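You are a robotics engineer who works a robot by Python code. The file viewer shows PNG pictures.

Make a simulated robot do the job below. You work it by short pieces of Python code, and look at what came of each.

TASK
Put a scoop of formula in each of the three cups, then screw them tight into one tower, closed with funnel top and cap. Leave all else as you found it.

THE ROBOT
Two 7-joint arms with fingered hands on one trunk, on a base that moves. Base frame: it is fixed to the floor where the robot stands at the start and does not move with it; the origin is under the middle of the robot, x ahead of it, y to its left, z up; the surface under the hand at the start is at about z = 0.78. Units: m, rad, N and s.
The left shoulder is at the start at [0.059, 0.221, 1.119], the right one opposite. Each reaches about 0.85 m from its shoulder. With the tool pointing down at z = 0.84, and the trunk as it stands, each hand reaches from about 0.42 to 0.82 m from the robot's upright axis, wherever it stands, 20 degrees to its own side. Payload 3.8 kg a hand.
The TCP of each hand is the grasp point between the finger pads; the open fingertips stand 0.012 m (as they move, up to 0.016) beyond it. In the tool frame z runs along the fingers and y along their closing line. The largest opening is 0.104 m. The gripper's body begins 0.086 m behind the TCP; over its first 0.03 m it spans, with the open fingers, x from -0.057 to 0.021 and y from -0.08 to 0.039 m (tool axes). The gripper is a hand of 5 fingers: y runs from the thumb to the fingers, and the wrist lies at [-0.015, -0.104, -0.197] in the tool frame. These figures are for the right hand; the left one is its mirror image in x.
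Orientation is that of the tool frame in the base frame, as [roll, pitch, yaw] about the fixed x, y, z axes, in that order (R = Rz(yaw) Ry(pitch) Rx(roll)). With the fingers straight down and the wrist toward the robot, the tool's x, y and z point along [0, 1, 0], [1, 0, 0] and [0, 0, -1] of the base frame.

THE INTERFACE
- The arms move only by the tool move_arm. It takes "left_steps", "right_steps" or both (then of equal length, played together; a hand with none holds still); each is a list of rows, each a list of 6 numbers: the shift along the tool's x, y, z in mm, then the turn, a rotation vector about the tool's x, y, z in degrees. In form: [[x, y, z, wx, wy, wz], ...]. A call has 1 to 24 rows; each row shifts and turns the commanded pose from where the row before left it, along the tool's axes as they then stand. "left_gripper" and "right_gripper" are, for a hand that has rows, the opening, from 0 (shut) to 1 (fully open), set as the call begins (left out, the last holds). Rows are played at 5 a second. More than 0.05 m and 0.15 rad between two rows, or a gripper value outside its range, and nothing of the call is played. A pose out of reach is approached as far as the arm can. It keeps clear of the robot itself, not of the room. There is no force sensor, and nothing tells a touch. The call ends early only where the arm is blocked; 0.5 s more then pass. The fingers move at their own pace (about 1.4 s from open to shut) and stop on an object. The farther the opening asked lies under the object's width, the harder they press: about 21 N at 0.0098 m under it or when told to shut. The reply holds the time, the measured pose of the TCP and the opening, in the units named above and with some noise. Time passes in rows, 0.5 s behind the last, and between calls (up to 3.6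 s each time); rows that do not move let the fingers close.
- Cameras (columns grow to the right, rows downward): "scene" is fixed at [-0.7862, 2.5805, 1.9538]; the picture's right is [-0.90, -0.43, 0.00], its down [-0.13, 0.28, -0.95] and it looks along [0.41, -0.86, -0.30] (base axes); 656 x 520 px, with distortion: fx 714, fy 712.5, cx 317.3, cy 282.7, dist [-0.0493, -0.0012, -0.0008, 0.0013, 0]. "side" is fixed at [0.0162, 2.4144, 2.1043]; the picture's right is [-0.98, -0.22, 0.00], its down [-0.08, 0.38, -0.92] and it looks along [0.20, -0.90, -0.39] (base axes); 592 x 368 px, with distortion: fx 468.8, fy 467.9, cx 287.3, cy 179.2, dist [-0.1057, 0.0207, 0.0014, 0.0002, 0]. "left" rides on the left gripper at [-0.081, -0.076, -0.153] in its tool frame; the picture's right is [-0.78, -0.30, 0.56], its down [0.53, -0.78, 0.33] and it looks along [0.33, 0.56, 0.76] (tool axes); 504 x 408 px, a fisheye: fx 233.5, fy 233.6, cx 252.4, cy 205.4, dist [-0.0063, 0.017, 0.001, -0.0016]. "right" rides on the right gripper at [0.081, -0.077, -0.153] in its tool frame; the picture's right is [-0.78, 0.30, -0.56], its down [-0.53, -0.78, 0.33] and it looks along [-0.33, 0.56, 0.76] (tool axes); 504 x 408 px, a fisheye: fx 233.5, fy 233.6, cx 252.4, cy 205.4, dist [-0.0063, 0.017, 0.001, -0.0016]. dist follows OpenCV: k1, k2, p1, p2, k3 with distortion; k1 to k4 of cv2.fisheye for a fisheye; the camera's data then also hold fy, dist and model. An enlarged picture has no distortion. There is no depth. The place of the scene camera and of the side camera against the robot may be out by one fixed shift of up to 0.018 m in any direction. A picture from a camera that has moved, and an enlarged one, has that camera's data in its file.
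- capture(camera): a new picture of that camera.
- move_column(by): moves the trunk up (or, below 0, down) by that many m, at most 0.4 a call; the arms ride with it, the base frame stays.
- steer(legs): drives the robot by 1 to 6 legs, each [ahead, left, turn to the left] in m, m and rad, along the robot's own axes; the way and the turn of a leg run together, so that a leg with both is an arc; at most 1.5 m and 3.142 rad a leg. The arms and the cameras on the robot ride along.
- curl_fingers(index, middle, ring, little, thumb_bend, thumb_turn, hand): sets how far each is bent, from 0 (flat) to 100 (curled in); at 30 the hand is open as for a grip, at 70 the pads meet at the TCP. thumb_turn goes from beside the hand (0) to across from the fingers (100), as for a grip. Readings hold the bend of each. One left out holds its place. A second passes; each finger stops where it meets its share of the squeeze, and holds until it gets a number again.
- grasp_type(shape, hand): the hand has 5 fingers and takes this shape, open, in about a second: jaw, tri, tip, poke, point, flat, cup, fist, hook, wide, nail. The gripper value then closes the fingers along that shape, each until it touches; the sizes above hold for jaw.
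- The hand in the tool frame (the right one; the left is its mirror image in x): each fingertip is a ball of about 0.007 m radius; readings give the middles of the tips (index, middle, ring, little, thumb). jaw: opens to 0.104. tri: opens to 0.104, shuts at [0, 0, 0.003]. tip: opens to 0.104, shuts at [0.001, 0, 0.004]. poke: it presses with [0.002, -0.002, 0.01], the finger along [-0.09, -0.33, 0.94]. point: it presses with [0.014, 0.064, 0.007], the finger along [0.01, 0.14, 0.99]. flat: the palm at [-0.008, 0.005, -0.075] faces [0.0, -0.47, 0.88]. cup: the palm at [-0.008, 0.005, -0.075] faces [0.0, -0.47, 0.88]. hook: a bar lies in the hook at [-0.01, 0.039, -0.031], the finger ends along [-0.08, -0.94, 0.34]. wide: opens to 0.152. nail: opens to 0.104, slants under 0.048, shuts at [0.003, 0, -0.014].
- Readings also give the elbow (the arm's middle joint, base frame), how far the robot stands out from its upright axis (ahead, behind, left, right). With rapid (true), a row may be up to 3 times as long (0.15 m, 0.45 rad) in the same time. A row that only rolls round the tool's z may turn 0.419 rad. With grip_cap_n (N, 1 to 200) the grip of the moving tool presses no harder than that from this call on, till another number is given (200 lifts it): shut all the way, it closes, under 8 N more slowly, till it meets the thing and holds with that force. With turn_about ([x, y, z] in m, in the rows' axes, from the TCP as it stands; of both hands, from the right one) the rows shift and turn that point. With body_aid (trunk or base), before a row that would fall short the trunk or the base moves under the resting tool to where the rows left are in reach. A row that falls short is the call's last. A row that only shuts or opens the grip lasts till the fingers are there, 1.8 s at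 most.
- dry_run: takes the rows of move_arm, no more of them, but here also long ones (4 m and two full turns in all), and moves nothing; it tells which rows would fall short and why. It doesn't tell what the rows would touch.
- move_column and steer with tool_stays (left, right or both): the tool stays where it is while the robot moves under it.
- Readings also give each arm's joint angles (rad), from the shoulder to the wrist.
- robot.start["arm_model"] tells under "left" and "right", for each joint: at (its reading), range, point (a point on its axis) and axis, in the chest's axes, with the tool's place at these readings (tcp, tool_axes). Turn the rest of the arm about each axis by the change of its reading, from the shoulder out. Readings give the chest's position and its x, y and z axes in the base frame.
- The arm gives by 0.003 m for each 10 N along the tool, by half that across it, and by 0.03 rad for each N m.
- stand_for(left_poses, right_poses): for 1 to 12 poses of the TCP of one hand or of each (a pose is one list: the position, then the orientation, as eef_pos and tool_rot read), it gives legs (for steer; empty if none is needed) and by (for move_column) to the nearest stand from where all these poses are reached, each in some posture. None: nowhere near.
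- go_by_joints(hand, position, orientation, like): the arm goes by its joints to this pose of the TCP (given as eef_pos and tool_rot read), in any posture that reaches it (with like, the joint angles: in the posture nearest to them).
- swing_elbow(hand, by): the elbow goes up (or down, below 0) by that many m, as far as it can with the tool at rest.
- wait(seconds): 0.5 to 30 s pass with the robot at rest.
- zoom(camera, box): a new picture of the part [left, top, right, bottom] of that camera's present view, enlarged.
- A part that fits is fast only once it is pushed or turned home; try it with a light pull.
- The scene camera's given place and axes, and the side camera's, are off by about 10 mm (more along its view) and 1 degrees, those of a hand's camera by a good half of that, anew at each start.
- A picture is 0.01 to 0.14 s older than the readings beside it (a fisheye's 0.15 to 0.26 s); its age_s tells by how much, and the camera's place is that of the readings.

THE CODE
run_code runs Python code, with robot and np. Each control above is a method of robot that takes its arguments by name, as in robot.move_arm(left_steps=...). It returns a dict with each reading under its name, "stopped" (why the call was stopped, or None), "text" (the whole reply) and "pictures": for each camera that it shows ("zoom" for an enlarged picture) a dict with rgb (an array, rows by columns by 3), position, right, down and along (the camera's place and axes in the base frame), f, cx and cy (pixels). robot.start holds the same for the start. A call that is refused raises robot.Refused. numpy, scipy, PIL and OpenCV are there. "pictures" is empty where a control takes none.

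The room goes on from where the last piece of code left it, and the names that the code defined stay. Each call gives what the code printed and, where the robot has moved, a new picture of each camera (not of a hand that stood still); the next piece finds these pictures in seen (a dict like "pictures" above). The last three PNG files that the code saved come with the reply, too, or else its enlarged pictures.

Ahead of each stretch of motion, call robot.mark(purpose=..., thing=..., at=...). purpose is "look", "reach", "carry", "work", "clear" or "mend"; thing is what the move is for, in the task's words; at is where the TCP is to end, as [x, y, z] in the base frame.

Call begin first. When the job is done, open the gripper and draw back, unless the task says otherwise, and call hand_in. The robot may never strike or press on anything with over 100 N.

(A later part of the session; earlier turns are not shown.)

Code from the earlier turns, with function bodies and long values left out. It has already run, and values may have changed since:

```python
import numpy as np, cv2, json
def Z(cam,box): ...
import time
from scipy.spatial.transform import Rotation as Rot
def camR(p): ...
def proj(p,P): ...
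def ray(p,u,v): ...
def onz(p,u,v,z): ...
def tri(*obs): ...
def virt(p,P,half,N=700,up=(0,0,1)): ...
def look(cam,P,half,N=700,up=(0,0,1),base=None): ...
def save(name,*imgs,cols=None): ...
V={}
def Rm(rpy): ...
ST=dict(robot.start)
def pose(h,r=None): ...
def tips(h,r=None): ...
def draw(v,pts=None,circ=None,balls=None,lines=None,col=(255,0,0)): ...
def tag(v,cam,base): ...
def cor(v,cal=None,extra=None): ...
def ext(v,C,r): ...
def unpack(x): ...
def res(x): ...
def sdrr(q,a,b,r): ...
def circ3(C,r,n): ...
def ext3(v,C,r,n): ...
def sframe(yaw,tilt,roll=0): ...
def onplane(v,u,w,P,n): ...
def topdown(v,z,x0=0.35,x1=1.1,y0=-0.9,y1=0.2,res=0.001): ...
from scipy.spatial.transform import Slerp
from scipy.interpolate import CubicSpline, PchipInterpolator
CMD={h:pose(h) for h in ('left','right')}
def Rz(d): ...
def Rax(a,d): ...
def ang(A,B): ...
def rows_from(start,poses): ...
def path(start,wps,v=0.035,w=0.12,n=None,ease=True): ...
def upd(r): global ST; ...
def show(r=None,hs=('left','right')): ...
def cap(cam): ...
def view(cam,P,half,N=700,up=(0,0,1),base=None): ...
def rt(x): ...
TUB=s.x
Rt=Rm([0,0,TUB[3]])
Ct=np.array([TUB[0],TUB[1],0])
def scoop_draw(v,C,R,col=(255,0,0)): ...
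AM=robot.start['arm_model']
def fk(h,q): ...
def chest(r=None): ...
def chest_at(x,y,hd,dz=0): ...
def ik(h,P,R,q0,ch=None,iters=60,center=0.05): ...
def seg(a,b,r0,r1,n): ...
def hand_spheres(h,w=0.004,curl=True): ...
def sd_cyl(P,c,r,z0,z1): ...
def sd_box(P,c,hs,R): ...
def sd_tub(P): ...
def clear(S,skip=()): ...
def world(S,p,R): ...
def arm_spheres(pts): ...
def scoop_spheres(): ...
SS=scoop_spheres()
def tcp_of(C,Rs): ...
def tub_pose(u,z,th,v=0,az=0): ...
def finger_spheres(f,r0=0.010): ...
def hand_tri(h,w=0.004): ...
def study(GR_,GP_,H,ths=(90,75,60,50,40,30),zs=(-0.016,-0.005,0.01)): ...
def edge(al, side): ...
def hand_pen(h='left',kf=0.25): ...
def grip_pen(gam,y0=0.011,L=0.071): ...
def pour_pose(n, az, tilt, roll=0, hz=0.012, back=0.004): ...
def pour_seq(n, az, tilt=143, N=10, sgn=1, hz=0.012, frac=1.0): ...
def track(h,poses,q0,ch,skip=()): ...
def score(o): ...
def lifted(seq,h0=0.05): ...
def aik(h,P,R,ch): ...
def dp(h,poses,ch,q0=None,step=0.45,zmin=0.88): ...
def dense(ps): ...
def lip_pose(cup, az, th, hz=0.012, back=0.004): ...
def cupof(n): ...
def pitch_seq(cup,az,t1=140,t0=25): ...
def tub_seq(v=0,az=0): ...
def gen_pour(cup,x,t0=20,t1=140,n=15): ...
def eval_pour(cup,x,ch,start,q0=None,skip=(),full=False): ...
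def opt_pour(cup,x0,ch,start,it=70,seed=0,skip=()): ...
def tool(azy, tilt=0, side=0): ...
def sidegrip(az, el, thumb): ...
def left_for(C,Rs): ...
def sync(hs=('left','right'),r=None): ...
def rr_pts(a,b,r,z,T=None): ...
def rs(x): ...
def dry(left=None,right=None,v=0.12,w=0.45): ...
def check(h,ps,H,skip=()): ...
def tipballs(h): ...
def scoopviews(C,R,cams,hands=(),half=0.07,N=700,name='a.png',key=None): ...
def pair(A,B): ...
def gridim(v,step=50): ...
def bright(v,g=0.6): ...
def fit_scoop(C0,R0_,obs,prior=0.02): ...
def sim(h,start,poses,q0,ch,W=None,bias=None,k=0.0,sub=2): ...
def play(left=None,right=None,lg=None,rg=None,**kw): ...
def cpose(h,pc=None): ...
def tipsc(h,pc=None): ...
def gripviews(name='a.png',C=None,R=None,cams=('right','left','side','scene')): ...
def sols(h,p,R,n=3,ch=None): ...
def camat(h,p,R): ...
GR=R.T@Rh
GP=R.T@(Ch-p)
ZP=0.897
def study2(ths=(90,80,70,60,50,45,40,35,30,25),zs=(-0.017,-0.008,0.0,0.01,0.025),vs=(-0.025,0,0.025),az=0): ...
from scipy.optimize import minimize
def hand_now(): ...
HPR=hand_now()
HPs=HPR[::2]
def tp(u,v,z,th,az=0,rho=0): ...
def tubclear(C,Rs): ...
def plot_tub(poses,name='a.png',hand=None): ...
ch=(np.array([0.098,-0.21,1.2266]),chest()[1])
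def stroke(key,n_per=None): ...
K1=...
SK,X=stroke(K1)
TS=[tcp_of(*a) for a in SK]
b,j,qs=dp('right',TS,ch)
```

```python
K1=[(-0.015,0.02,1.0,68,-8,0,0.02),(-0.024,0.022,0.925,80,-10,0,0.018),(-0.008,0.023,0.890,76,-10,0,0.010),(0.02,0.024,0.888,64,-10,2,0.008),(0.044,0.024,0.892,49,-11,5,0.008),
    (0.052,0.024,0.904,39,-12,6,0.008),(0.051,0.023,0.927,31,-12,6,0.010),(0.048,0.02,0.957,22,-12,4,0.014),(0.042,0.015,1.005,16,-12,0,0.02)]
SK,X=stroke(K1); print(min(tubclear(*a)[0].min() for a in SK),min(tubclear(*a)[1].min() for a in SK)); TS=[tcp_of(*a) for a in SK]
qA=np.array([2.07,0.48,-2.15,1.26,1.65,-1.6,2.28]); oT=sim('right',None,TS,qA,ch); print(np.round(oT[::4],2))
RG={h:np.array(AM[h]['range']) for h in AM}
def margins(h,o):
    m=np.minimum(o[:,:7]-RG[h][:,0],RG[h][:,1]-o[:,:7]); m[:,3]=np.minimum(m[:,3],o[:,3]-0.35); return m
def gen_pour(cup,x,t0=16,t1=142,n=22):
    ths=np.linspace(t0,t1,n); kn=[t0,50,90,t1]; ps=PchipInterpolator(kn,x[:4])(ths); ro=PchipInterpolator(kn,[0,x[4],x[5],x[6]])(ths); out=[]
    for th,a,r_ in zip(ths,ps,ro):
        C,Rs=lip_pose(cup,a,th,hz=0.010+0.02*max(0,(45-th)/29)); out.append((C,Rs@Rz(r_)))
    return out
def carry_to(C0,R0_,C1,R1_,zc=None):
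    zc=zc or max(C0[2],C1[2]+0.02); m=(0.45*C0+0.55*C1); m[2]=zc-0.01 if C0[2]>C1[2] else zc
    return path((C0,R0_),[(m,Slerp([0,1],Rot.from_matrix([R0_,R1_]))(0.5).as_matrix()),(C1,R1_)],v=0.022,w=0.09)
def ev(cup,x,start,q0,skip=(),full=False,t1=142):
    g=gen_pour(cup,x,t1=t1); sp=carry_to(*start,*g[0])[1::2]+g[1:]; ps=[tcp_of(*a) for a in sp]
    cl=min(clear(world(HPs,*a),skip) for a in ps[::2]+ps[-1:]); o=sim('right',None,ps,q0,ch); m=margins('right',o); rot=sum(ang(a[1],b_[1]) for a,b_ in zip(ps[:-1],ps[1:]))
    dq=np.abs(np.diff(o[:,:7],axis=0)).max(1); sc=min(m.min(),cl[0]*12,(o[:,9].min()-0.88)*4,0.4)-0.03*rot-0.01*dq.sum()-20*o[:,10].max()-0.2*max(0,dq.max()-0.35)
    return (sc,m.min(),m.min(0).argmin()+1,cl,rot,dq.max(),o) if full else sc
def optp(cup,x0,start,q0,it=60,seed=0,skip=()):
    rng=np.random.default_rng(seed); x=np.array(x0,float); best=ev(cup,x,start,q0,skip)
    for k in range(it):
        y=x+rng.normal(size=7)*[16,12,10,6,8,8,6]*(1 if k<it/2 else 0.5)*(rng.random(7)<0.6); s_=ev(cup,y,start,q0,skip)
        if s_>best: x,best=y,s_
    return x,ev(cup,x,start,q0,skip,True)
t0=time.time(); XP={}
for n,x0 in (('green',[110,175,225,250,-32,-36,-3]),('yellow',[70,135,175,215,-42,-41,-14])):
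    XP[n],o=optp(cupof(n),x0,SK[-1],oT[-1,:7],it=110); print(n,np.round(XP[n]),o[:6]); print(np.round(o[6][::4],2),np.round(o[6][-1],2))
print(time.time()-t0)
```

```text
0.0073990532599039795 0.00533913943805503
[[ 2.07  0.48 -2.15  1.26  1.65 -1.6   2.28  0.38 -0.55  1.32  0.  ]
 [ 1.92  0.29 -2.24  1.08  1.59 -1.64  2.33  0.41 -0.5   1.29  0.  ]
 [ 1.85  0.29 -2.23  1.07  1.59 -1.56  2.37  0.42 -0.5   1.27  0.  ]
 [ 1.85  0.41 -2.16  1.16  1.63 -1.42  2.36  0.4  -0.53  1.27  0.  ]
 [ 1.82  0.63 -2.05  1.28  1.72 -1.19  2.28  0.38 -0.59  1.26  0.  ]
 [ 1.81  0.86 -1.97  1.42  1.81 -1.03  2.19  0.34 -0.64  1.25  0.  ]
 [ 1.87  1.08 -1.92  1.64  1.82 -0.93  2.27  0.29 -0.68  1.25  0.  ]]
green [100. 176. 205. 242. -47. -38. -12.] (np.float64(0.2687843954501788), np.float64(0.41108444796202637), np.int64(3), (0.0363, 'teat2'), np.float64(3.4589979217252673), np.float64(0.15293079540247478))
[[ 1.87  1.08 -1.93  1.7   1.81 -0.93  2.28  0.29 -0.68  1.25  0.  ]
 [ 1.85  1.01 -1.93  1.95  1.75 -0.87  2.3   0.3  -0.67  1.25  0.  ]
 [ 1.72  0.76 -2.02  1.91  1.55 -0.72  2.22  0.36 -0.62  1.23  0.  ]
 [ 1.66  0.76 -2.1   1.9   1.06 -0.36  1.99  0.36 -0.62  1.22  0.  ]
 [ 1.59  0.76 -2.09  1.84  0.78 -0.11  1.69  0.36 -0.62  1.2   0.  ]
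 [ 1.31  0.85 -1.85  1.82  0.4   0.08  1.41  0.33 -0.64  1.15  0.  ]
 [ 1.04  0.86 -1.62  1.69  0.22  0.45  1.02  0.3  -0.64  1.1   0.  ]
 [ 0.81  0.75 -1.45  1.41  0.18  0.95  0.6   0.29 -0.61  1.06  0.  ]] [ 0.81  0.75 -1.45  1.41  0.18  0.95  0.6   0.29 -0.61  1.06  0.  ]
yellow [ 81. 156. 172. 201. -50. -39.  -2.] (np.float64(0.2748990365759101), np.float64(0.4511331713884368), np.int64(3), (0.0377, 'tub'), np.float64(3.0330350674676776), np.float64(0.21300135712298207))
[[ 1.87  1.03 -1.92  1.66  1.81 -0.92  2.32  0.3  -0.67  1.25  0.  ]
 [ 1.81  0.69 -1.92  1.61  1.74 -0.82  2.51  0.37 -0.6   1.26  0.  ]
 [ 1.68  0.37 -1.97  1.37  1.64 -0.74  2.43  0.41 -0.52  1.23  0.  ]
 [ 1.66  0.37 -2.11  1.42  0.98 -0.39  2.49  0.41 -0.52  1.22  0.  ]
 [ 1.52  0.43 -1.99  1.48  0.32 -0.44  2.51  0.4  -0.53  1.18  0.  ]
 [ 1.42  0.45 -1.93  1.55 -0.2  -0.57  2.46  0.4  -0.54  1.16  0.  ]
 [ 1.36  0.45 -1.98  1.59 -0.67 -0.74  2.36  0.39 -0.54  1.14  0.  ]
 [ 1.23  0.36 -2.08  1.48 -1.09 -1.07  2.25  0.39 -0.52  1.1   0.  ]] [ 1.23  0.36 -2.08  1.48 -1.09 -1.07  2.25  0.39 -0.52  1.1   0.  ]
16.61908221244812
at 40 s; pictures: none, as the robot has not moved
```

```python
qR=np.array(ST['right_joint angles']); c_,C_=ch
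for qg in (qA,):
    for t in np.linspace(0,1,11):
        p,R,pts,_=fk('right',qR+(qg-qR)*t); P=C_@p+c_; Rw=C_@R; S=np.r_[world(HPR,P,Rw),world(SS,P+Rw@GP,Rw@GR)]
        print(round(t,1),P,clear(S),np.round(pts[3]@C_.T+c_,2))
r=dry(right=[TS[0]])
```

```text
0.0 [ 0.5731 -0.3051  0.9986] (0.0735, 'tub') [ 0.38 -0.58  1.3 ]
0.1 [ 0.6203 -0.4877  1.0513] (0.0039, 'tub') [ 0.31 -0.63  1.35]
0.2 [ 0.5986 -0.6433  1.0882] (0.1328, 'tub') [ 0.24 -0.67  1.35]
0.3 [ 0.547  -0.7409  1.0748] (0.2099, 'table') [ 0.18 -0.7   1.32]
0.4 [ 0.5118 -0.7665  1.018 ] (0.1536, 'table') [ 0.15 -0.72  1.27]
0.5 [ 0.5155 -0.7258  0.9527] (0.0909, 'table') [ 0.16 -0.72  1.21]
0.6 [ 0.5488 -0.6417  0.912 ] (0.0539, 'table') [ 0.2  -0.71  1.17]
0.7 [ 0.589  -0.5467  0.9068] (0.0152, 'tub') [ 0.27 -0.68  1.16]
0.8 [ 0.6235 -0.473   0.9299] (-0.0117, 'tub') [ 0.33 -0.65  1.18]
0.9 [ 0.6564 -0.4424  0.9766] (-0.0064, 'tub') [ 0.37 -0.6   1.24]
1.0 [ 0.6931 -0.4592  1.0598] (0.027, 'tub') [ 0.38 -0.55  1.32]
right hand would fall short: row 1 (row 1: joint 1, 2 at its end (1 is at the shoulder); short by 0.035 m and 0.14 rad; another posture of the arm reaches the last pose; with body_aid the robot looks for a place from which the rows are in reach)
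right fingertips at the last pose, as now bent (base frame): [[0.701, -0.479, 1.055], [0.684, -0.463, 1.063], [0.666, -0.46, 1.12], [0.654, -0.461, 1.123], [0.704, -0.47, 1.064]]
at 40 s; pictures: scene, side
```

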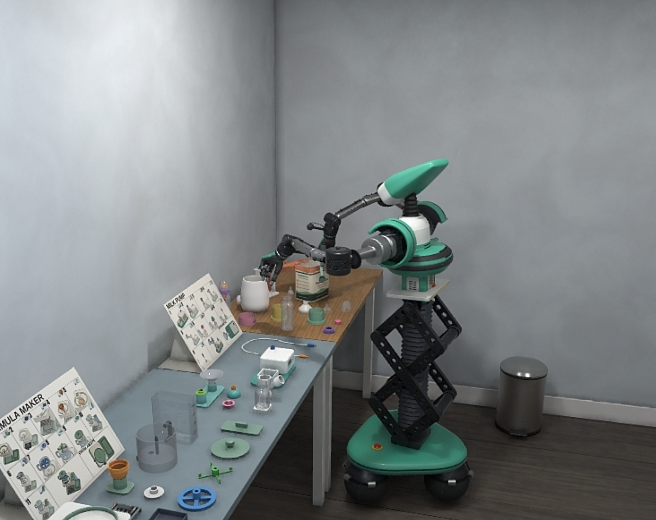

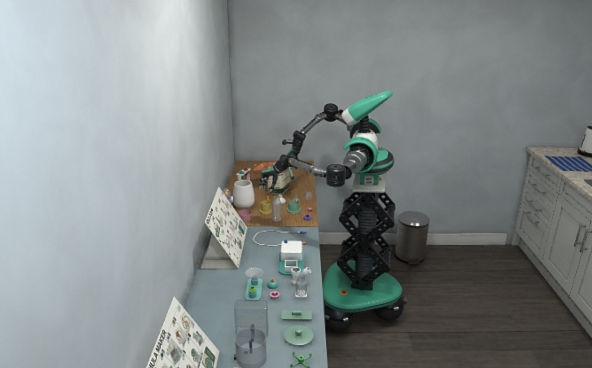

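```python
sync(('right',))
def jpath(h,q0,q1,n=15):
    out=[]
    for t in np.linspace(0,1,n):
        p,R,pts,_=fk(h,q0+(q1-q0)*t); out.append((C_@p+c_,C_@R))
    return out
def withscoop(p,R): return np.r_[world(HPR,p,R),world(SS,p+R@GP,R@GR)]
best=[]
R0c=CMD['right'][1]
for P1 in [(x,y,z) for x in (0.42,0.47,0.52) for y in (-0.5,-0.6,-0.7) for z in (1.04,1.10,1.16)]:
  for f in (0.3,0.7):
    R1_=Slerp([0,1],Rot.from_matrix([R0c,TS[0][1]]))(f).as_matrix()
    p1=path(CMD['right'],[(np.array(P1),R1_)],v=0.04,w=0.13); o=sim('right',None,p1,qR,ch)
    if o[:,10].max()>0.002: continue
    c1=min(clear(withscoop(*a))[0] for a in p1)
    for dz,dx in ((0.06,-0.03),(0.1,-0.08)):
        A2=(TS[0][0]+[dx,-0.03,dz],TS[0][1]); Q,m=aik('right',*A2,ch); Q=Q[(Q[:,1]<1.5)&(Q[:,5]<0)&(m.min(1)>0.2)]
        if not len(Q): continue
        for qg in Q[::4,:7]:
            jp=jpath('right',o[-1,:7],qg); P=np.array([a[0] for a in jp]); u=(P[-1]-P[0]); u/=np.linalg.norm(u); dev=np.linalg.norm((P-P[0])-np.outer((P-P[0])@u,u),axis=1).max()
            sink=min(P[0,2],P[-1,2])-P[:,2].min(); c2=min(clear(withscoop(*a))[0] for a in jp); L_=np.linalg.norm(np.diff(P,axis=0),axis=1).sum()+np.linalg.norm(np.array(P1)-CMD['right'][0])
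            if dev<0.17 and sink<0.04 and min(c1,c2)>0.04: best.append((round(L_,3),P1,f,dz,dx,round(dev,3),round(sink,3),c1,c2,np.round(o[-1,:7],2),np.round(qg,2)))
best.sort(key=lambda a:a[0])
for b in best[:8]: print(b)
```

```text
(np.float64(0.67), (0.47, -0.5, 1.04), 0.3, 0.1, -0.08, np.float64(0.127), np.float64(0.03), 0.0774, 0.0616, array([-0.86,  1.77,  1.01,  2.34,  1.37, -1.65,  1.98]), array([ 2.49,  0.65, -2.32,  1.59,  1.81, -1.68,  2.28]))
(np.float64(0.682), (0.42, -0.5, 1.04), 0.3, 0.1, -0.08, np.float64(0.151), np.float64(0.022), 0.0792, 0.0683, array([-0.82,  1.61,  1.01,  2.51,  1.35, -1.74,  1.99]), array([ 2.49,  0.65, -2.32,  1.59,  1.81, -1.68,  2.28]))
(np.float64(0.684), (0.42, -0.5, 1.1), 0.3, 0.1, -0.08, np.float64(0.15), np.float64(0.036), 0.081, 0.0748, array([-0.71,  1.65,  1.14,  2.46,  1.53, -1.85,  1.96]), array([ 2.49,  0.65, -2.32,  1.59,  1.81, -1.68,  2.28]))
(np.float64(0.687), (0.42, -0.5, 1.04), 0.7, 0.1, -0.08, np.float64(0.135), np.float64(0.027), 0.0793, 0.0679, array([-0.81,  1.74,  0.98,  2.51,  1.39, -1.83,  2.42]), array([ 2.49,  0.65, -2.32,  1.59,  1.81, -1.68,  2.28]))
(np.float64(0.694), (0.47, -0.5, 1.04), 0.7, 0.1, -0.08, np.float64(0.113), np.float64(0.033), 0.0775, 0.0597, array([-0.85,  1.89,  0.99,  2.33,  1.41, -1.74,  2.38]), array([ 2.49,  0.65, -2.32,  1.59,  1.81, -1.68,  2.28]))
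(np.float64(0.712), (0.52, -0.5, 1.04), 0.3, 0.1, -0.08, np.float64(0.104), np.float64(0.036), 0.0744, 0.0535, array([-0.91,  1.92,  1.02,  2.15,  1.39, -1.57,  1.95]), array([ 2.49,  0.65, -2.32,  1.59,  1.81, -1.68,  2.28]))
(np.float64(0.747), (0.52, -0.5, 1.04), 0.7, 0.1, -0.08, np.float64(0.127), np.float64(0.039), 0.0726, 0.0518, array([-0.91,  2.02,  1.  ,  2.14,  1.42, -1.67,  2.33]), array([ 2.49,  0.65, -2.32,  1.59,  1.81, -1.68,  2.28]))
at 40 s; pictures: none, as the robot has not moved
```

```python
best=[]
for P1 in [(x,y,z) for x in (0.44,0.48,0.52) for y in (-0.55,-0.62,-0.70) for z in (0.96,1.02,1.08)]:
  for f in (0.0,0.4,0.8):
    R1_=Slerp([0,1],Rot.from_matrix([R0c,TS[0][1]]))(f).as_matrix()
    p1=path(CMD['right'],[(np.array([0.5,-0.44,1.03]),Slerp([0,1],Rot.from_matrix([R0c,R1_]))(0.5).as_matrix()),(np.array(P1),R1_),(TS[0][0]+[-0.06,-0.04,0.03],TS[0][1]),TS[0]],v=0.04,w=0.13); o=sim('right',None,p1,qR,ch)
    if o[:,10].max()>0.002 or o[-1,1]>1.5: continue
    c1=min(clear(withscoop(*a))[0] for a in p1); best.append((len(p1),P1,f,c1,np.abs(np.diff(o[:,:7],axis=0)).max().round(2),margins('right',o[3:]).min().round(2),np.round(o[-1,:7],2)))
best.sort(key=lambda a:a[0])
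for b in best[:12]: print(b)
```

```text
at 40 s; pictures: none, as the robot has not moved
```

```python
R1_=Slerp([0,1],Rot.from_matrix([R0c,TS[0][1]]))(0.5).as_matrix()
p1=path(CMD['right'],[(np.array([0.47,-0.50,1.10]),R1_)],v=0.04,w=0.13); o=sim('right',None,p1,qR,ch); print(np.round(o[-1],2),min(clear(withscoop(*a)) for a in p1))
A2=(TS[0][0]+[-0.06,-0.025,0.08],TS[0][1]); Q,m=aik('right',*A2,ch); sel=(Q[:,1]<1.5)&(Q[:,5]<0); Q,m=Q[sel],m[sel]; print(np.round(np.c_[Q,m.min(1)],2))
for qg in Q[::2,:7]:
    jp=jpath('right',o[-1,:7],qg); P=np.array([a[0] for a in jp]); u=(P[-1]-P[0]); u/=np.linalg.norm(u)
    o2=sim('right',None,path(A2,[TS[0]])+TS,qg,ch)
    print(np.round(qg,2),round(np.linalg.norm((P-P[0])-np.outer((P-P[0])@u,u),axis=1).max(),3),round(min(P[0,2],P[-1,2])-P[:,2].min(),3),min(clear(withscoop(*a)) for a in jp),margins('right',o2).min().round(2))
r=dry(right=p1)
```

```text
[-0.76  1.85  1.1   2.29  1.52 -1.81  2.13  0.21 -0.71  1.29  0.  ] (0.0791, 'tub')
[[ 2.52  0.5  -2.51  1.52  1.94 -1.53  2.24  0.32 -0.56  1.42  0.06]
 [ 2.49  0.54 -2.44  1.52  1.89 -1.57  2.26  0.32 -0.57  1.41  0.13]
 [ 2.45  0.58 -2.37  1.52  1.84 -1.61  2.27  0.32 -0.58  1.4   0.2 ]
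 [ 2.4   0.61 -2.3   1.52  1.79 -1.66  2.28  0.32 -0.59  1.39  0.27]
 [ 2.36  0.64 -2.22  1.52  1.73 -1.7   2.29  0.33 -0.59  1.37  0.31]
 [ 2.3   0.67 -2.14  1.52  1.68 -1.75  2.3   0.33 -0.6   1.36  0.26]
 [ 2.25  0.7  -2.06  1.52  1.63 -1.79  2.3   0.33 -0.6   1.35  0.22]
 [ 2.19  0.72 -1.97  1.52  1.58 -1.84  2.3   0.34 -0.61  1.34  0.17]
 [ 2.12  0.74 -1.88  1.52  1.52 -1.88  2.3   0.34 -0.61  1.33  0.12]
 [ 2.06  0.75 -1.79  1.52  1.47 -1.93  2.3   0.34 -0.61  1.31  0.08]
 [ 1.99  0.76 -1.69  1.52  1.41 -1.97  2.29  0.35 -0.62  1.3   0.03]]
[ 2.52  0.5  -2.51  1.52  1.94 -1.53  2.24] 0.177 0.072 (0.0409, 'tub') 0.01
[ 2.45  0.58 -2.37  1.52  1.84 -1.61  2.27] 0.146 0.069 (0.045, 'tub') 0.12
[ 2.36  0.64 -2.22  1.52  1.73 -1.7   2.29] 0.118 0.067 (0.0446, 'tub') 0.25
[ 2.25  0.7  -2.06  1.52  1.63 -1.79  2.3 ] 0.093 0.063 (0.0408, 'tub') 0.23
[ 2.12  0.74 -1.88  1.52  1.52 -1.88  2.3 ] 0.102 0.06 (0.0394, 'tub') 0.14
[ 1.99  0.76 -1.69  1.52  1.41 -1.97  2.29] 0.113 0.056 (0.0363, 'tub') 0.05
every row is in reach
right fingertips at the last pose, as now bent (base frame): [[0.483, -0.509, 1.091], [0.461, -0.502, 1.1], [0.446, -0.509, 1.158], [0.436, -0.514, 1.161], [0.482, -0.501, 1.1]]
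at 40 s; pictures: scene, side
```

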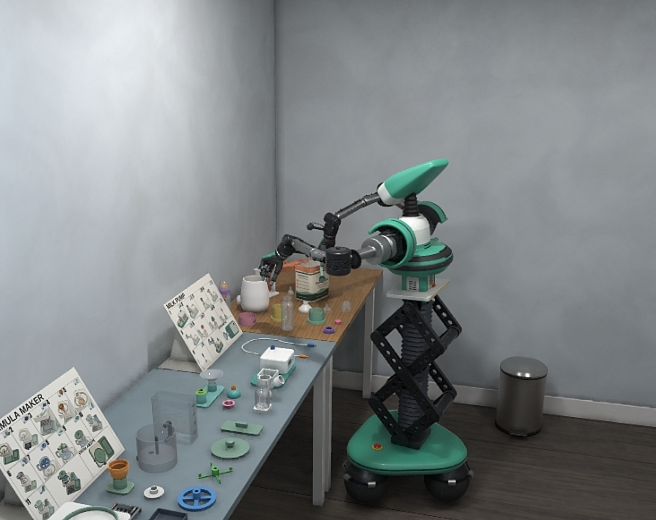

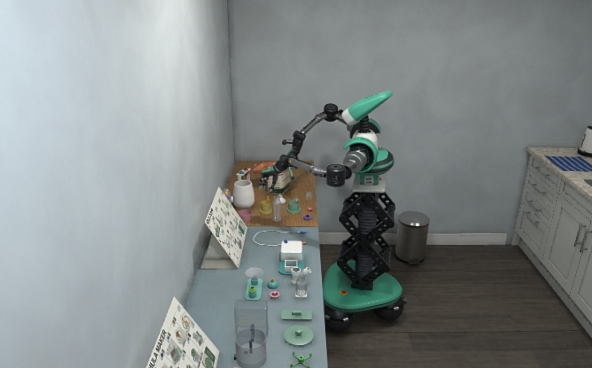

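```python
def rpy(R): return [float(a) for a in Rot.from_matrix(R).as_euler('xyz')]
def fl(a): return [float(x) for x in a]
R1_=Slerp([0,1],Rot.from_matrix([R0c,TS[0][1]]))(0.4).as_matrix()
p1=path(CMD['right'],[(np.array([0.46,-0.50,1.06]),R1_)],v=0.04,w=0.13)
A2=(TS[0][0]+[-0.085,-0.03,0.095],TS[0][1])
robot.mark(purpose='carry',thing='scoop, to the formula tub',at=fl(TS[0][0]))
r=play(right=p1); show(hs=('right',))
qR=np.array(ST['right_joint angles']); Q,m=aik('right',*A2,ch); sel=(Q[:,1]<1.5)&(Q[:,5]<0); Q,m=Q[sel],m[sel]; qg=Q[m.min(1).argmax(),:7]
jp=jpath('right',qR,qg); P=np.array([a[0] for a in jp]); cl=min(clear(withscoop(*a)) for a in jp); print(qg,cl,min(P[0,2],P[-1,2])-P[:,2].min())
if not r['bad'] and cl[0]>0.05:
    r=robot.go_by_joints(hand='right',position=fl(A2[0]),orientation=rpy(A2[1]),like=fl(qg)); upd(r); CMD['right']=A2; print(r['text']); show(hs=('right',))
```

```text
t 42.1 stopped None chest [0.0964, -0.2102, 1.2352]
right [ 0.4593 -0.4975  1.0589] err mm [-0.7  2.5 -1.1] deg [-0.3  0.   0.5] w 0.0 bend [60.0, 73.0, 97.0, 97.0, 73.0, 98.0] q [-0.634, 1.819, 0.813, 2.368, 1.424, -1.656, 2.087] elbow [0.1995, -0.7126, 1.2912]
[ 2.4492  0.6939 -2.2556  1.6196  1.762  -1.7219  2.3108] (0.0622, 'tub') 0.025614176440490022
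Traceback (most recent call last):
  File "code73", line 12, in <module>
    r=robot.go_by_joints(hand='right',position=fl(A2[0]),orientation=rpy(A2[1]),like=fl(qg)); upd(r); CMD['right']=A2; print(r['text']); show(hs=('right',))
Refused: it found no way there; nothing moved
at 42 s; pictures: scene, right, side
```

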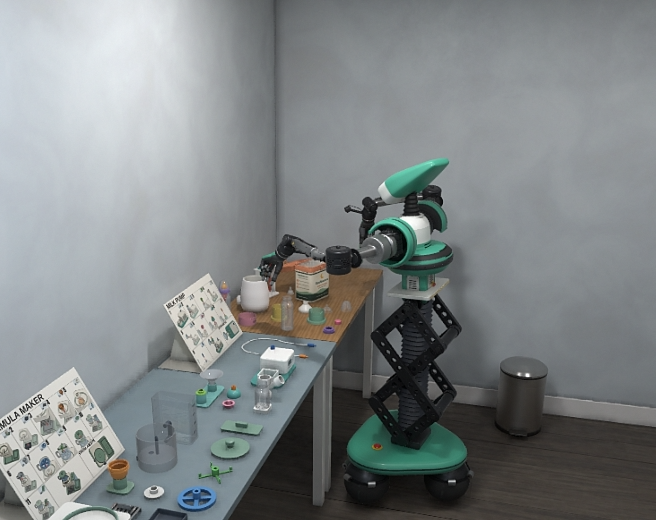

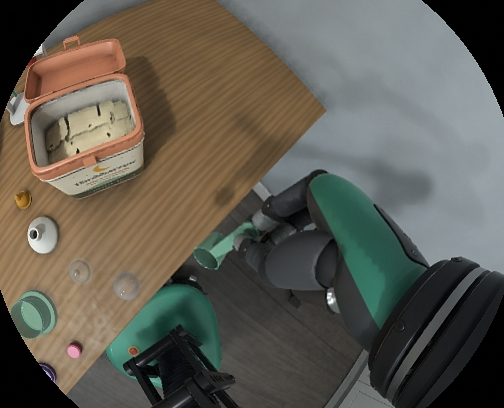

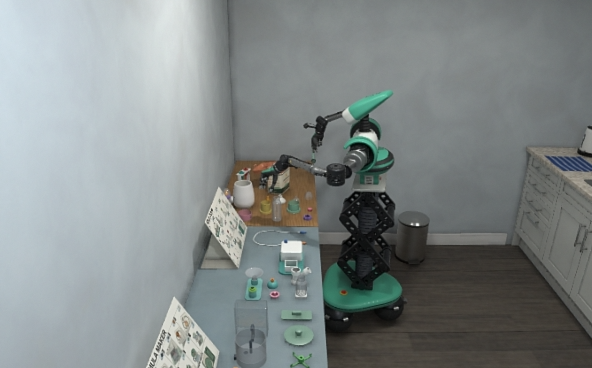

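```python
ch=chest(); c_,C_=ch
Q,m=aik('right',*pose('right'),ch); print(np.round(np.c_[Q,m.min(1)][(Q[:,5]<0)][::2],2))
cands=[]
for P in [(0.60,-0.49,1.10),(0.57,-0.52,1.08),(0.54,-0.52,1.06),(0.52,-0.55,1.03),(0.50,-0.52,1.04),(0.50,-0.56,0.98)]:
    for Rg in (TS[0][1],R1_):
        a=aik('right',np.array(P),Rg,ch)
        if a is None: continue
        Q,m=a; sel=(Q[:,1]<1.5)&(Q[:,5]<0)&(m.min(1)>0.15)
        for qg in Q[sel][::3,:7]:
            jp=jpath('right',qR,qg); Pp=np.array([a[0] for a in jp]); u=(Pp[-1]-Pp[0]); u/=np.linalg.norm(u)
            dev=np.linalg.norm((Pp-Pp[0])-np.outer((Pp-Pp[0])@u,u),axis=1).max(); sink=min(Pp[0,2],Pp[-1,2])-Pp[:,2].min(); cl=min(clear(withscoop(*a)) for a in jp)[0]
            tilt=max(np.degrees(min(ang(a[1],jp[0][1]),ang(a[1],jp[-1][1]))) for a in jp)
            cands.append((round(float(np.abs(qg-qR).max()),2),P,Rg is R1_,round(dev,3),round(sink,3),cl,round(tilt),np.round(qg,2),Rg))
cands.sort(key=lambda a:a[0])
for c in cands: 
    if c[4]<0.045 and c[5]>0.05: print(c[:8])
```

```text
[[ 2.71  1.25 -2.55  2.37  1.47 -1.57  2.1   0.2  -0.71  1.32  0.02]
 [ 2.35  1.35 -2.17  2.37  1.4  -1.7   2.08  0.2  -0.71  1.28  0.14]
 [ 1.69  1.39 -1.48  2.37  1.33 -1.82  2.06  0.21 -0.72  1.24  0.14]
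 [ 1.1   1.33 -0.86  2.37  1.25 -1.93  2.02  0.21 -0.71  1.2   0.07]
 [-0.06  2.53  0.08  2.37  1.83 -0.97  2.05  0.19 -0.6   1.47  0.03]
 [-0.08  2.4   0.13  2.37  1.75 -1.09  2.08  0.19 -0.63  1.44  0.14]
 [-0.11  2.26  0.19  2.37  1.67 -1.21  2.1   0.19 -0.65  1.42  0.14]
 [-0.16  2.13  0.27  2.37  1.6  -1.33  2.11  0.19 -0.68  1.39  0.14]
 [-0.26  2.01  0.39  2.37  1.54 -1.45  2.11  0.19 -0.69  1.35  0.14]
 [-0.43  1.89  0.59  2.37  1.47 -1.57  2.1   0.2  -0.71  1.32  0.14]
 [-0.79  1.79  0.98  2.37  1.4  -1.7   2.08  0.2  -0.71  1.28  0.14]]
(1.15, (0.5, -0.56, 0.98), True, np.float64(0.055), np.float64(0.0), 0.1134, 8, array([ 0.4 ,  1.24, -0.34,  2.18,  0.93, -1.79,  1.75]))
(1.55, (0.52, -0.55, 1.03), True, np.float64(0.06), np.float64(0.001), 0.0964, 10, array([ 0.9 ,  1.28, -0.73,  2.12,  1.09, -1.84,  1.79]))
(1.65, (0.5, -0.56, 0.98), True, np.float64(0.049), np.float64(0.0), 0.1134, 8, array([ 0.83,  1.4 , -0.84,  2.18,  1.06, -1.65,  1.85]))
(2.17, (0.54, -0.52, 1.06), True, np.float64(0.07), np.float64(0.016), 0.0765, 14, array([ 1.53,  1.23, -1.33,  2.05,  1.23, -1.8 ,  1.89]))
(2.31, (0.5, -0.52, 1.04), True, np.float64(0.058), np.float64(0.006), 0.1097, 12, array([ 1.64,  1.35, -1.5 ,  2.22,  1.25, -1.74,  1.97]))
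(2.32, (0.52, -0.55, 1.03), True, np.float64(0.054), np.float64(0.004), 0.0964, 12, array([ 1.61,  1.37, -1.51,  2.12,  1.22, -1.68,  1.87]))
(2.41, (0.57, -0.52, 1.08), True, np.float64(0.072), np.float64(0.014), 0.0612, 18, array([ 1.77,  1.15, -1.55,  1.92,  1.3 , -1.76,  1.86]))
(2.48, (0.5, -0.56, 0.98), False, np.float64(0.054), np.float64(0.001), 0.1125, 15, array([ 1.6 ,  1.31, -1.67,  2.15,  1.14, -1.78,  2.46]))
(2.72, (0.52, -0.55, 1.03), False, np.float64(0.054), np.float64(0.018), 0.0933, 15, array([ 1.96,  1.22, -1.91,  2.09,  1.29, -1.8 ,  2.46]))
(2.75, (0.54, -0.52, 1.06), True, np.float64(0.057), np.float64(0.024), 0.0765, 17, array([ 2.08,  1.21, -1.94,  2.05,  1.36, -1.64,  1.94]))
(2.84, (0.57, -0.52, 1.08), True, np.float64(0.058), np.float64(0.023), 0.0549, 21, array([ 2.18,  1.11, -2.03,  1.92,  1.44, -1.6 ,  1.89]))
(2.9, (0.54, -0.52, 1.06), False, np.float64(0.056), np.float64(0.038), 0.0695, 23, array([ 2.19,  1.05, -2.09,  2.01,  1.45, -1.76,  2.5 ]))
(2.99, (0.5, -0.56, 0.98), True, np.float64(0.047), np.float64(0.0), 0.1134, 12, array([ 2.1 ,  1.41, -2.18,  2.18,  1.17, -1.49,  1.93]))
(3.11, (0.5, -0.52, 1.04), True, np.float64(0.046), np.float64(0.013), 0.1097, 15, array([ 2.38,  1.28, -2.3 ,  2.22,  1.37, -1.57,  2.01]))
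(3.14, (0.5, -0.52, 1.04), False, np.float64(0.06), np.float64(0.025), 0.102, 23, array([ 2.37,  1.1 , -2.33,  2.18,  1.47, -1.68,  2.59]))
(3.14, (0.5, -0.56, 0.98), False, np.float64(0.042), np.float64(0.008), 0.1053, 17, array([ 2.2 ,  1.23, -2.33,  2.15,  1.26, -1.62,  2.53]))
(3.15, (0.57, -0.52, 1.08), False, np.float64(0.094), np.float64(0.042), 0.0519, 32, array([ 2.4 ,  0.88, -2.34,  1.88,  1.61, -1.62,  2.44]))
(3.15, (0.52, -0.55, 1.03), True, np.float64(0.043), np.float64(0.013), 0.0945, 15, array([ 2.38,  1.29, -2.34,  2.12,  1.34, -1.51,  1.92]))
(3.19, (0.52, -0.55, 1.03), False, np.float64(0.059), np.float64(0.027), 0.0864, 23, array([ 2.37,  1.12, -2.38,  2.09,  1.42, -1.64,  2.49]))
(3.2, (0.57, -0.52, 1.08), True, np.float64(0.08), np.float64(0.031), 0.0541, 25, array([ 2.48,  1.  , -2.39,  1.92,  1.57, -1.44,  1.91]))
(3.21, (0.54, -0.52, 1.06), True, np.float64(0.063), np.float64(0.031), 0.076, 21, array([ 2.47,  1.11, -2.39,  2.05,  1.49, -1.47,  1.96]))
(3.23, (0.54, -0.52, 1.06), False, np.float64(0.093), np.float64(0.044), 0.0695, 31, array([ 2.45,  0.94, -2.41,  2.01,  1.58, -1.59,  2.51]))
at 42 s; pictures: none, as the robot has not moved
```

```python
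good=[]
for c in cands:
    if c[4]<0.03 and c[5]>0.07:
        G=(np.array(c[1]),c[8]); f=path(G,[(TS[0][0]+[-0.05,-0.02,0.02],TS[0][1]),TS[0]],v=0.04,w=0.13); o2=sim('right',None,f+TS,c[7],ch); mg=margins('right',o2[len(f):]).min()
        print(c[:3],c[7],round(mg,2),o2[:,10].max().round(3),np.round(o2[len(f),:7],2),min(clear(withscoop(*a))[0] for a in f))
        if mg>0.15 and o2[:,10].max()<0.002: good.append(c)
for c in good[:6]:
    G=(np.array(c[1]),c[8])
    try:
        r=robot.go_by_joints(hand='right',position=fl(G[0]),orientation=rpy(G[1]),like=fl(c[7])); upd(r); CMD['right']=G; print(r['text']); show(hs=('right',)); break
    except robot.Refused as e: print('refused',c[:3],e)
```

```text
(1.15, (0.5, -0.56, 0.98), True) [ 0.4   1.24 -0.34  2.18  0.93 -1.79  1.75] 0.07 0.0 [ 1.63  0.57 -1.44  1.25  1.1  -1.93  2.22] 0.0273
(1.55, (0.52, -0.55, 1.03), True) [ 0.9   1.28 -0.73  2.12  1.09 -1.84  1.79] 0.08 0.0 [ 1.66  0.57 -1.49  1.25  1.14 -1.9   2.23] 0.0273
(1.65, (0.5, -0.56, 0.98), True) [ 0.83  1.4  -0.84  2.18  1.06 -1.65  1.85] 0.09 0.0 [ 1.66  0.57 -1.49  1.25  1.14 -1.9   2.23] 0.0273
(2.17, (0.54, -0.52, 1.06), True) [ 1.53  1.23 -1.33  2.05  1.23 -1.8   1.89] 0.08 0.0 [ 1.65  0.57 -1.48  1.25  1.13 -1.91  2.23] 0.0273
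(2.31, (0.5, -0.52, 1.04), True) [ 1.64  1.35 -1.5   2.22  1.25 -1.74  1.97] 0.1 0.0 [ 1.68  0.57 -1.53  1.25  1.17 -1.89  2.24] 0.0273
(2.32, (0.52, -0.55, 1.03), True) [ 1.61  1.37 -1.51  2.12  1.22 -1.68  1.87] 0.1 0.0 [ 1.68  0.57 -1.52  1.25  1.17 -1.89  2.24] 0.0273
(2.48, (0.5, -0.56, 0.98), False) [ 1.6   1.31 -1.67  2.15  1.14 -1.78  2.46] 0.13 0.0 [ 1.72  0.57 -1.59  1.25  1.22 -1.86  2.25] 0.0273
(2.72, (0.52, -0.55, 1.03), False) [ 1.96  1.22 -1.91  2.09  1.29 -1.8   2.46] 0.23 0.0 [ 1.87  0.55 -1.84  1.25  1.4  -1.75  2.28] 0.0273
(2.75, (0.54, -0.52, 1.06), True) [ 2.08  1.21 -1.94  2.05  1.36 -1.64  1.94] 0.26 0.0 [ 1.92  0.54 -1.91  1.25  1.46 -1.71  2.29] 0.0273
(2.99, (0.5, -0.56, 0.98), True) [ 2.1   1.41 -2.18  2.18  1.17 -1.49  1.93] 0.3 0.0 [ 1.97  0.52 -2.01  1.25  1.53 -1.67  2.29] 0.0273
(3.11, (0.5, -0.52, 1.04), True) [ 2.38  1.28 -2.3   2.22  1.37 -1.57  2.01] 0.32 0.0 [ 2.06  0.48 -2.16  1.25  1.65 -1.59  2.29] 0.0273
(3.14, (0.5, -0.52, 1.04), False) [ 2.37  1.1  -2.33  2.18  1.47 -1.68  2.59] 0.31 0.0 [ 2.06  0.47 -2.17  1.25  1.65 -1.58  2.29] 0.0273
(3.14, (0.5, -0.56, 0.98), False) [ 2.2   1.23 -2.33  2.15  1.26 -1.62  2.53] 0.34 0.0 [ 2.02  0.5  -2.1   1.25  1.6  -1.62  2.29] 0.0273
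(3.15, (0.52, -0.55, 1.03), True) [ 2.38  1.29 -2.34  2.12  1.34 -1.51  1.92] 0.3 0.0 [ 2.07  0.47 -2.18  1.25  1.66 -1.58  2.29] 0.0273
(3.19, (0.52, -0.55, 1.03), False) [ 2.37  1.12 -2.38  2.09  1.42 -1.64  2.49] 0.29 0.0 [ 2.07  0.47 -2.18  1.25  1.66 -1.58  2.29] 0.0273
refused (2.72, (0.52, -0.55, 1.03), False) it found no way there; nothing moved
refused (2.75, (0.54, -0.52, 1.06), True) it found no way there; nothing moved
refused (2.99, (0.5, -0.56, 0.98), True) it found no way there; nothing moved
refused (3.11, (0.5, -0.52, 1.04), True) it found no way there; nothing moved
refused (3.14, (0.5, -0.52, 1.04), False) it found no way there; nothing moved
refused (3.14, (0.5, -0.56, 0.98), False) it found no way there; nothing moved
at 42 s; pictures: scene, side
```

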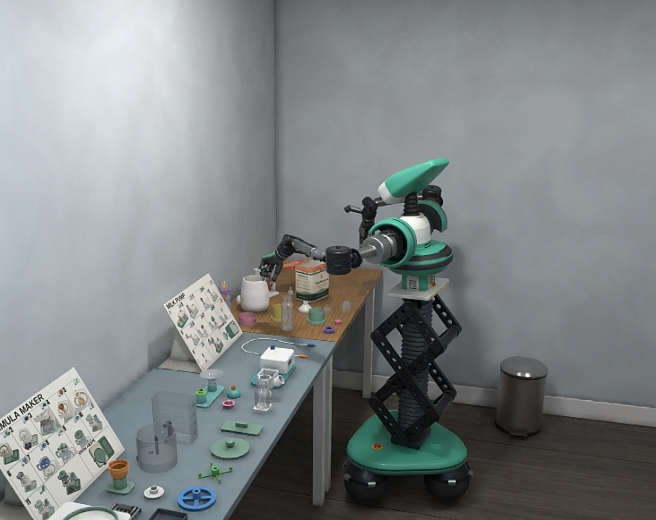

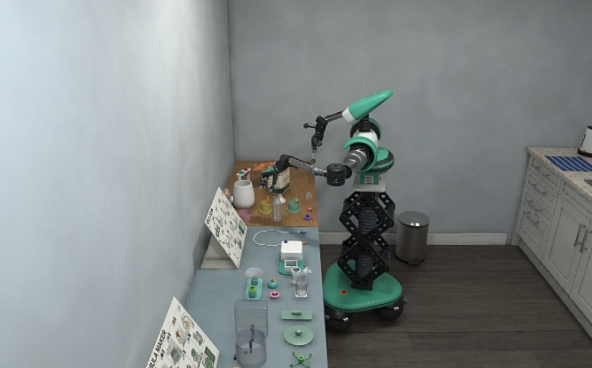

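```python
done=False
for c in cands[:3]:
    G=(np.array(c[1]),c[8])
    try:
        r=robot.go_by_joints(hand='right',position=fl(G[0]),orientation=rpy(G[1]),like=fl(c[7])); upd(r); CMD['right']=G; print(r['text']); show(hs=('right',)); done=True; break
    except robot.Refused as e: print('refused',c[:3],e)
if not done:
    best=[]
    for P1 in [(x,y,z) for x in (0.42,0.47,0.52) for y in (-0.55,-0.62,-0.70,-0.78) for z in (0.93,1.0,1.06)]:
      for Rg in (R1_,TS[0][1]):
        p1=path(CMD['right'],[(np.array(P1),Rg)],v=0.04,w=0.13); o=sim('right',None,p1,qR,ch)
        if o[:,10].max()>0.002: continue
        f=path(p1[-1],[(TS[0][0]+[-0.07,-0.04,0.02],TS[0][1]),TS[0]],v=0.04,w=0.13); o2=sim('right',None,f,o[-1,:7],ch)
        best.append((P1,Rg is R1_,np.round(o[-1,:7],2),np.round(o2[-1,:7],2),o2[:,10].max().round(3)))
    for b in best:
        if b[3][1]<1.5: print(b)
    print(len(best))
```

```text
t: 44.6
left_eef_pos: [0.6385, 0.1009, 1.0342]
left_tool_rot: [3.14, -0.392, 0.908]
left_width: 0.0519
left_shape: tri
left_bend: [49.0, 50.0, 95.0, 96.0, 51.0, 100.0]
left_fingertips: [[-0.0093, 0.0332, 0.0055], [0.0081, 0.0329, 0.0048], [0.0249, -0.007, -0.0553], [0.0371, -0.0087, -0.0618], [0.0003, -0.0343, 0.0024]]
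left_joint angles: [1.496, 1.356, -1.456, 1.969, 1.168, -0.909, -0.035]
left_elbow: [0.238, 0.2844, 1.2259]
right_eef_pos: [0.5, -0.5591, 0.9809]
right_tool_rot: [-2.872, -0.051, 0.422]
right_width: 0.0
right_shape: fingers
right_bend: [60.0, 73.0, 97.0, 97.0, 73.0, 98.0]
right_fingertips: [[0.007, 0.0168, 0.0058], [-0.0106, -0.0003, -0.0016], [-0.0241, -0.0132, -0.0579], [-0.0354, -0.0122, -0.0622], [0.0106, 0.0065, -0.0012]]
right_joint angles: [0.375, 1.223, -0.311, 2.182, 0.92, -1.805, 1.745]
right_elbow: [0.1856, -0.7049, 1.1375]
trunk travel left (down, up): [-0.306, 0.15]
robot x, y, heading: [0.11, -0.2128, -0.023]
stands out: [0.579, 0.39, 0.567, 0.57]
chest position: [0.0968, -0.2097, 1.2343]
chest axes: [[0.9979, -0.0222, -0.061], [0.0223, 0.9998, 0.0], [0.0609, -0.0014, 0.9981]]
t 44.6 stopped None chest [0.0968, -0.2097, 1.2343]
right [ 0.5    -0.5591  0.9809] err mm [0.  0.9 0.9] deg [ 0.  -0.1  0.2] w 0.0 bend [60.0, 73.0, 97.0, 97.0, 73.0, 98.0] q [0.375, 1.223, -0.311, 2.182, 0.92, -1.805, 1.745] elbow [0.1856, -0.7049, 1.1375]
at 45 s; pictures: scene, right, side
```

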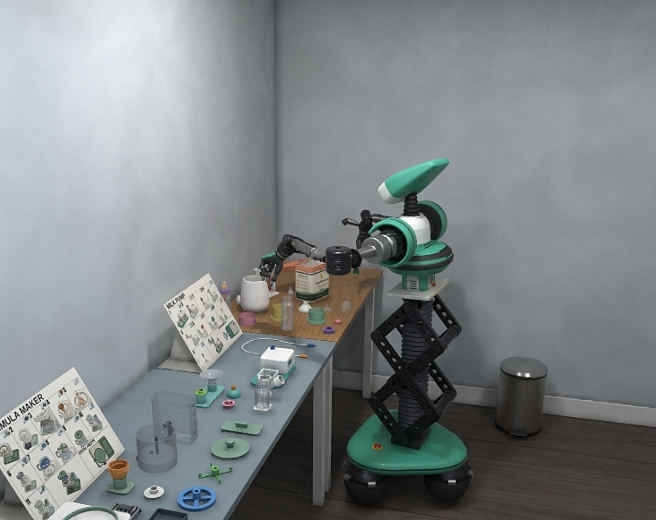

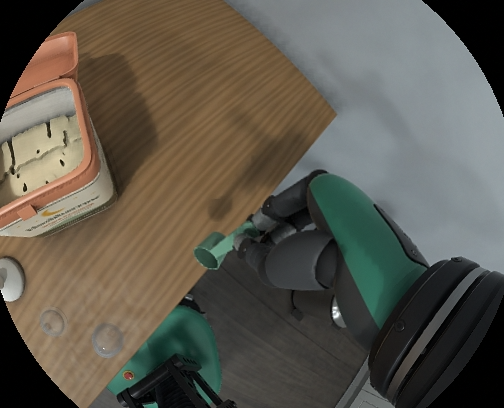

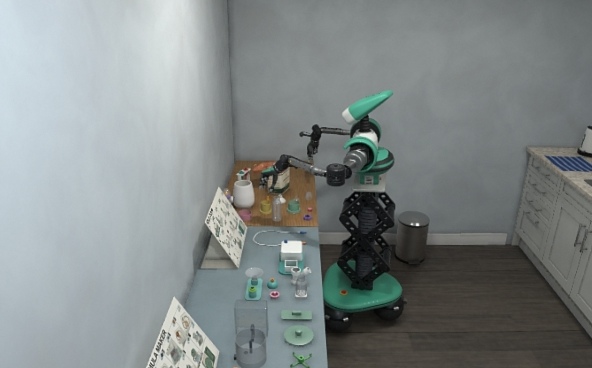

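```python
ch=chest(); c_,C_=ch; qR=np.array(ST['right_joint angles'])
f=path(CMD['right'],[(np.array([0.57,-0.52,1.06]),Slerp([0,1],Rot.from_matrix([CMD['right'][1],TS[0][1]]))(0.5).as_matrix()),(TS[0][0]+[-0.04,-0.015,0.02],TS[0][1]),TS[0]],v=0.035,w=0.12)
o=sim('right',None,f,qR,ch); print(np.round(o[::2],2),margins('right',o).min(),min(clear(withscoop(*a)) for a in f))
r=dry(right=f)
```

```text
[[ 0.45  1.17 -0.34  2.17  0.91 -1.88  1.75  0.2  -0.7   1.13  0.  ]
 [ 1.18  1.2  -1.01  2.06  1.09 -1.9   1.98  0.25 -0.7   1.19  0.  ]
 [ 1.46  1.02 -1.23  1.87  1.13 -1.98  2.13  0.3  -0.67  1.21  0.  ]
 [ 1.62  0.79 -1.39  1.58  1.16 -2.    2.26  0.35 -0.62  1.24  0.  ]
 [ 1.63  0.6  -1.42  1.31  1.11 -1.96  2.23  0.39 -0.58  1.24  0.  ]] 0.00676366595504474 (0.0273, 'tub')
every row is in reach
right fingertips at the last pose, as now bent (base frame): [[0.701, -0.478, 1.055], [0.683, -0.462, 1.063], [0.666, -0.459, 1.12], [0.654, -0.459, 1.123], [0.704, -0.47, 1.064]]
at 45 s; pictures: scene, side
```

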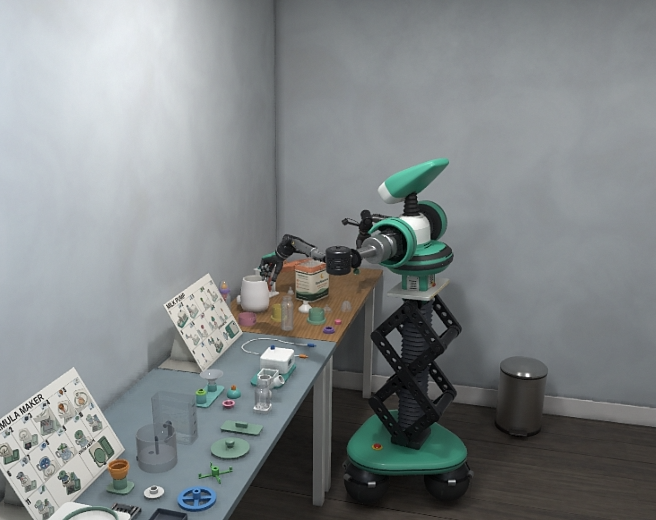

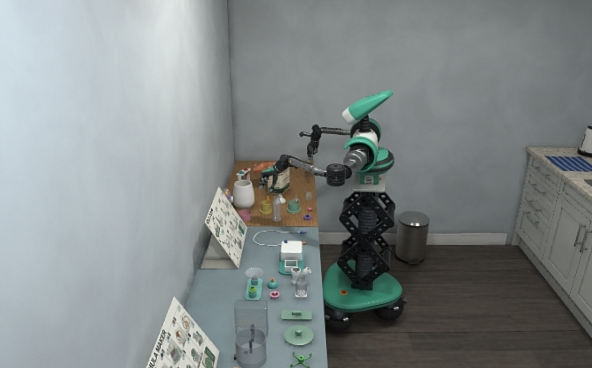

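```python
robot.mark(purpose='carry',thing='scoop, to the formula tub',at=fl(TS[0][0]))
r=play(right=f); show(hs=('right',))
if not r['bad']:
    dz=1.315-r['right_elbow'][2]
    if dz>0.02: r=robot.swing_elbow(hand='right',by=float(dz)); upd(r); show(hs=('right',))
def toolview(half=0.075,N=900,tubline=True,name='a.png',extra=None,off=-0.01):
    Rc=cap('right'); p,R=cpose('right',Rc); C,Rs=p+R@GP,R@GR
    v=view('right',C+off*Rs[:,0],half,N=N,base=Rc,up=-R[:,2]); w=cor(bright(v,0.75)); w['im']=scoop_draw(w,C,Rs)
    if tubline: w['im']=draw(w,lines=[rr_pts(TUB[4],TUB[5],TUB[6],TUB[2])],col=(0,0,255))
    if name: save(name,w['im'])
    return v,w['im']
v,_=toolview(0.11); V['tub4','right']=v
r=dry(right=TS[1:25])
```

```text
t 47.1 stopped None chest [0.0979, -0.2089, 1.2334]
right [ 0.6947 -0.4628  1.0638] err mm [0.3 0.3 0.8] deg [-0.3  0.2 -0. ] w 0.0 bend [60.0, 73.0, 97.0, 97.0, 73.0, 98.0] q [1.686, 0.567, -1.527, 1.246, 1.169, -1.895, 2.234] elbow [0.388, -0.5708, 1.2473]
t 48.3 stopped None chest [0.0957, -0.209, 1.2385]
right [ 0.6953 -0.463   1.0631] err mm [0.9 0.1 0.1] deg [-0.1  0.1 -0. ] w 0.0 bend [60.0, 73.0, 97.0, 97.0, 73.0, 98.0] q [1.957, 0.52, -1.997, 1.246, 1.513, -1.669, 2.29] elbow [0.3848, -0.5607, 1.3097]
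every row is in reach
right fingertips at the last pose, as now bent (base frame): [[0.693, -0.45, 1.017], [0.672, -0.443, 1.029], [0.637, -0.478, 1.062], [0.626, -0.479, 1.06], [0.692, -0.452, 1.029]]
at 48 s; pictures: scene, right, side, a.png
```

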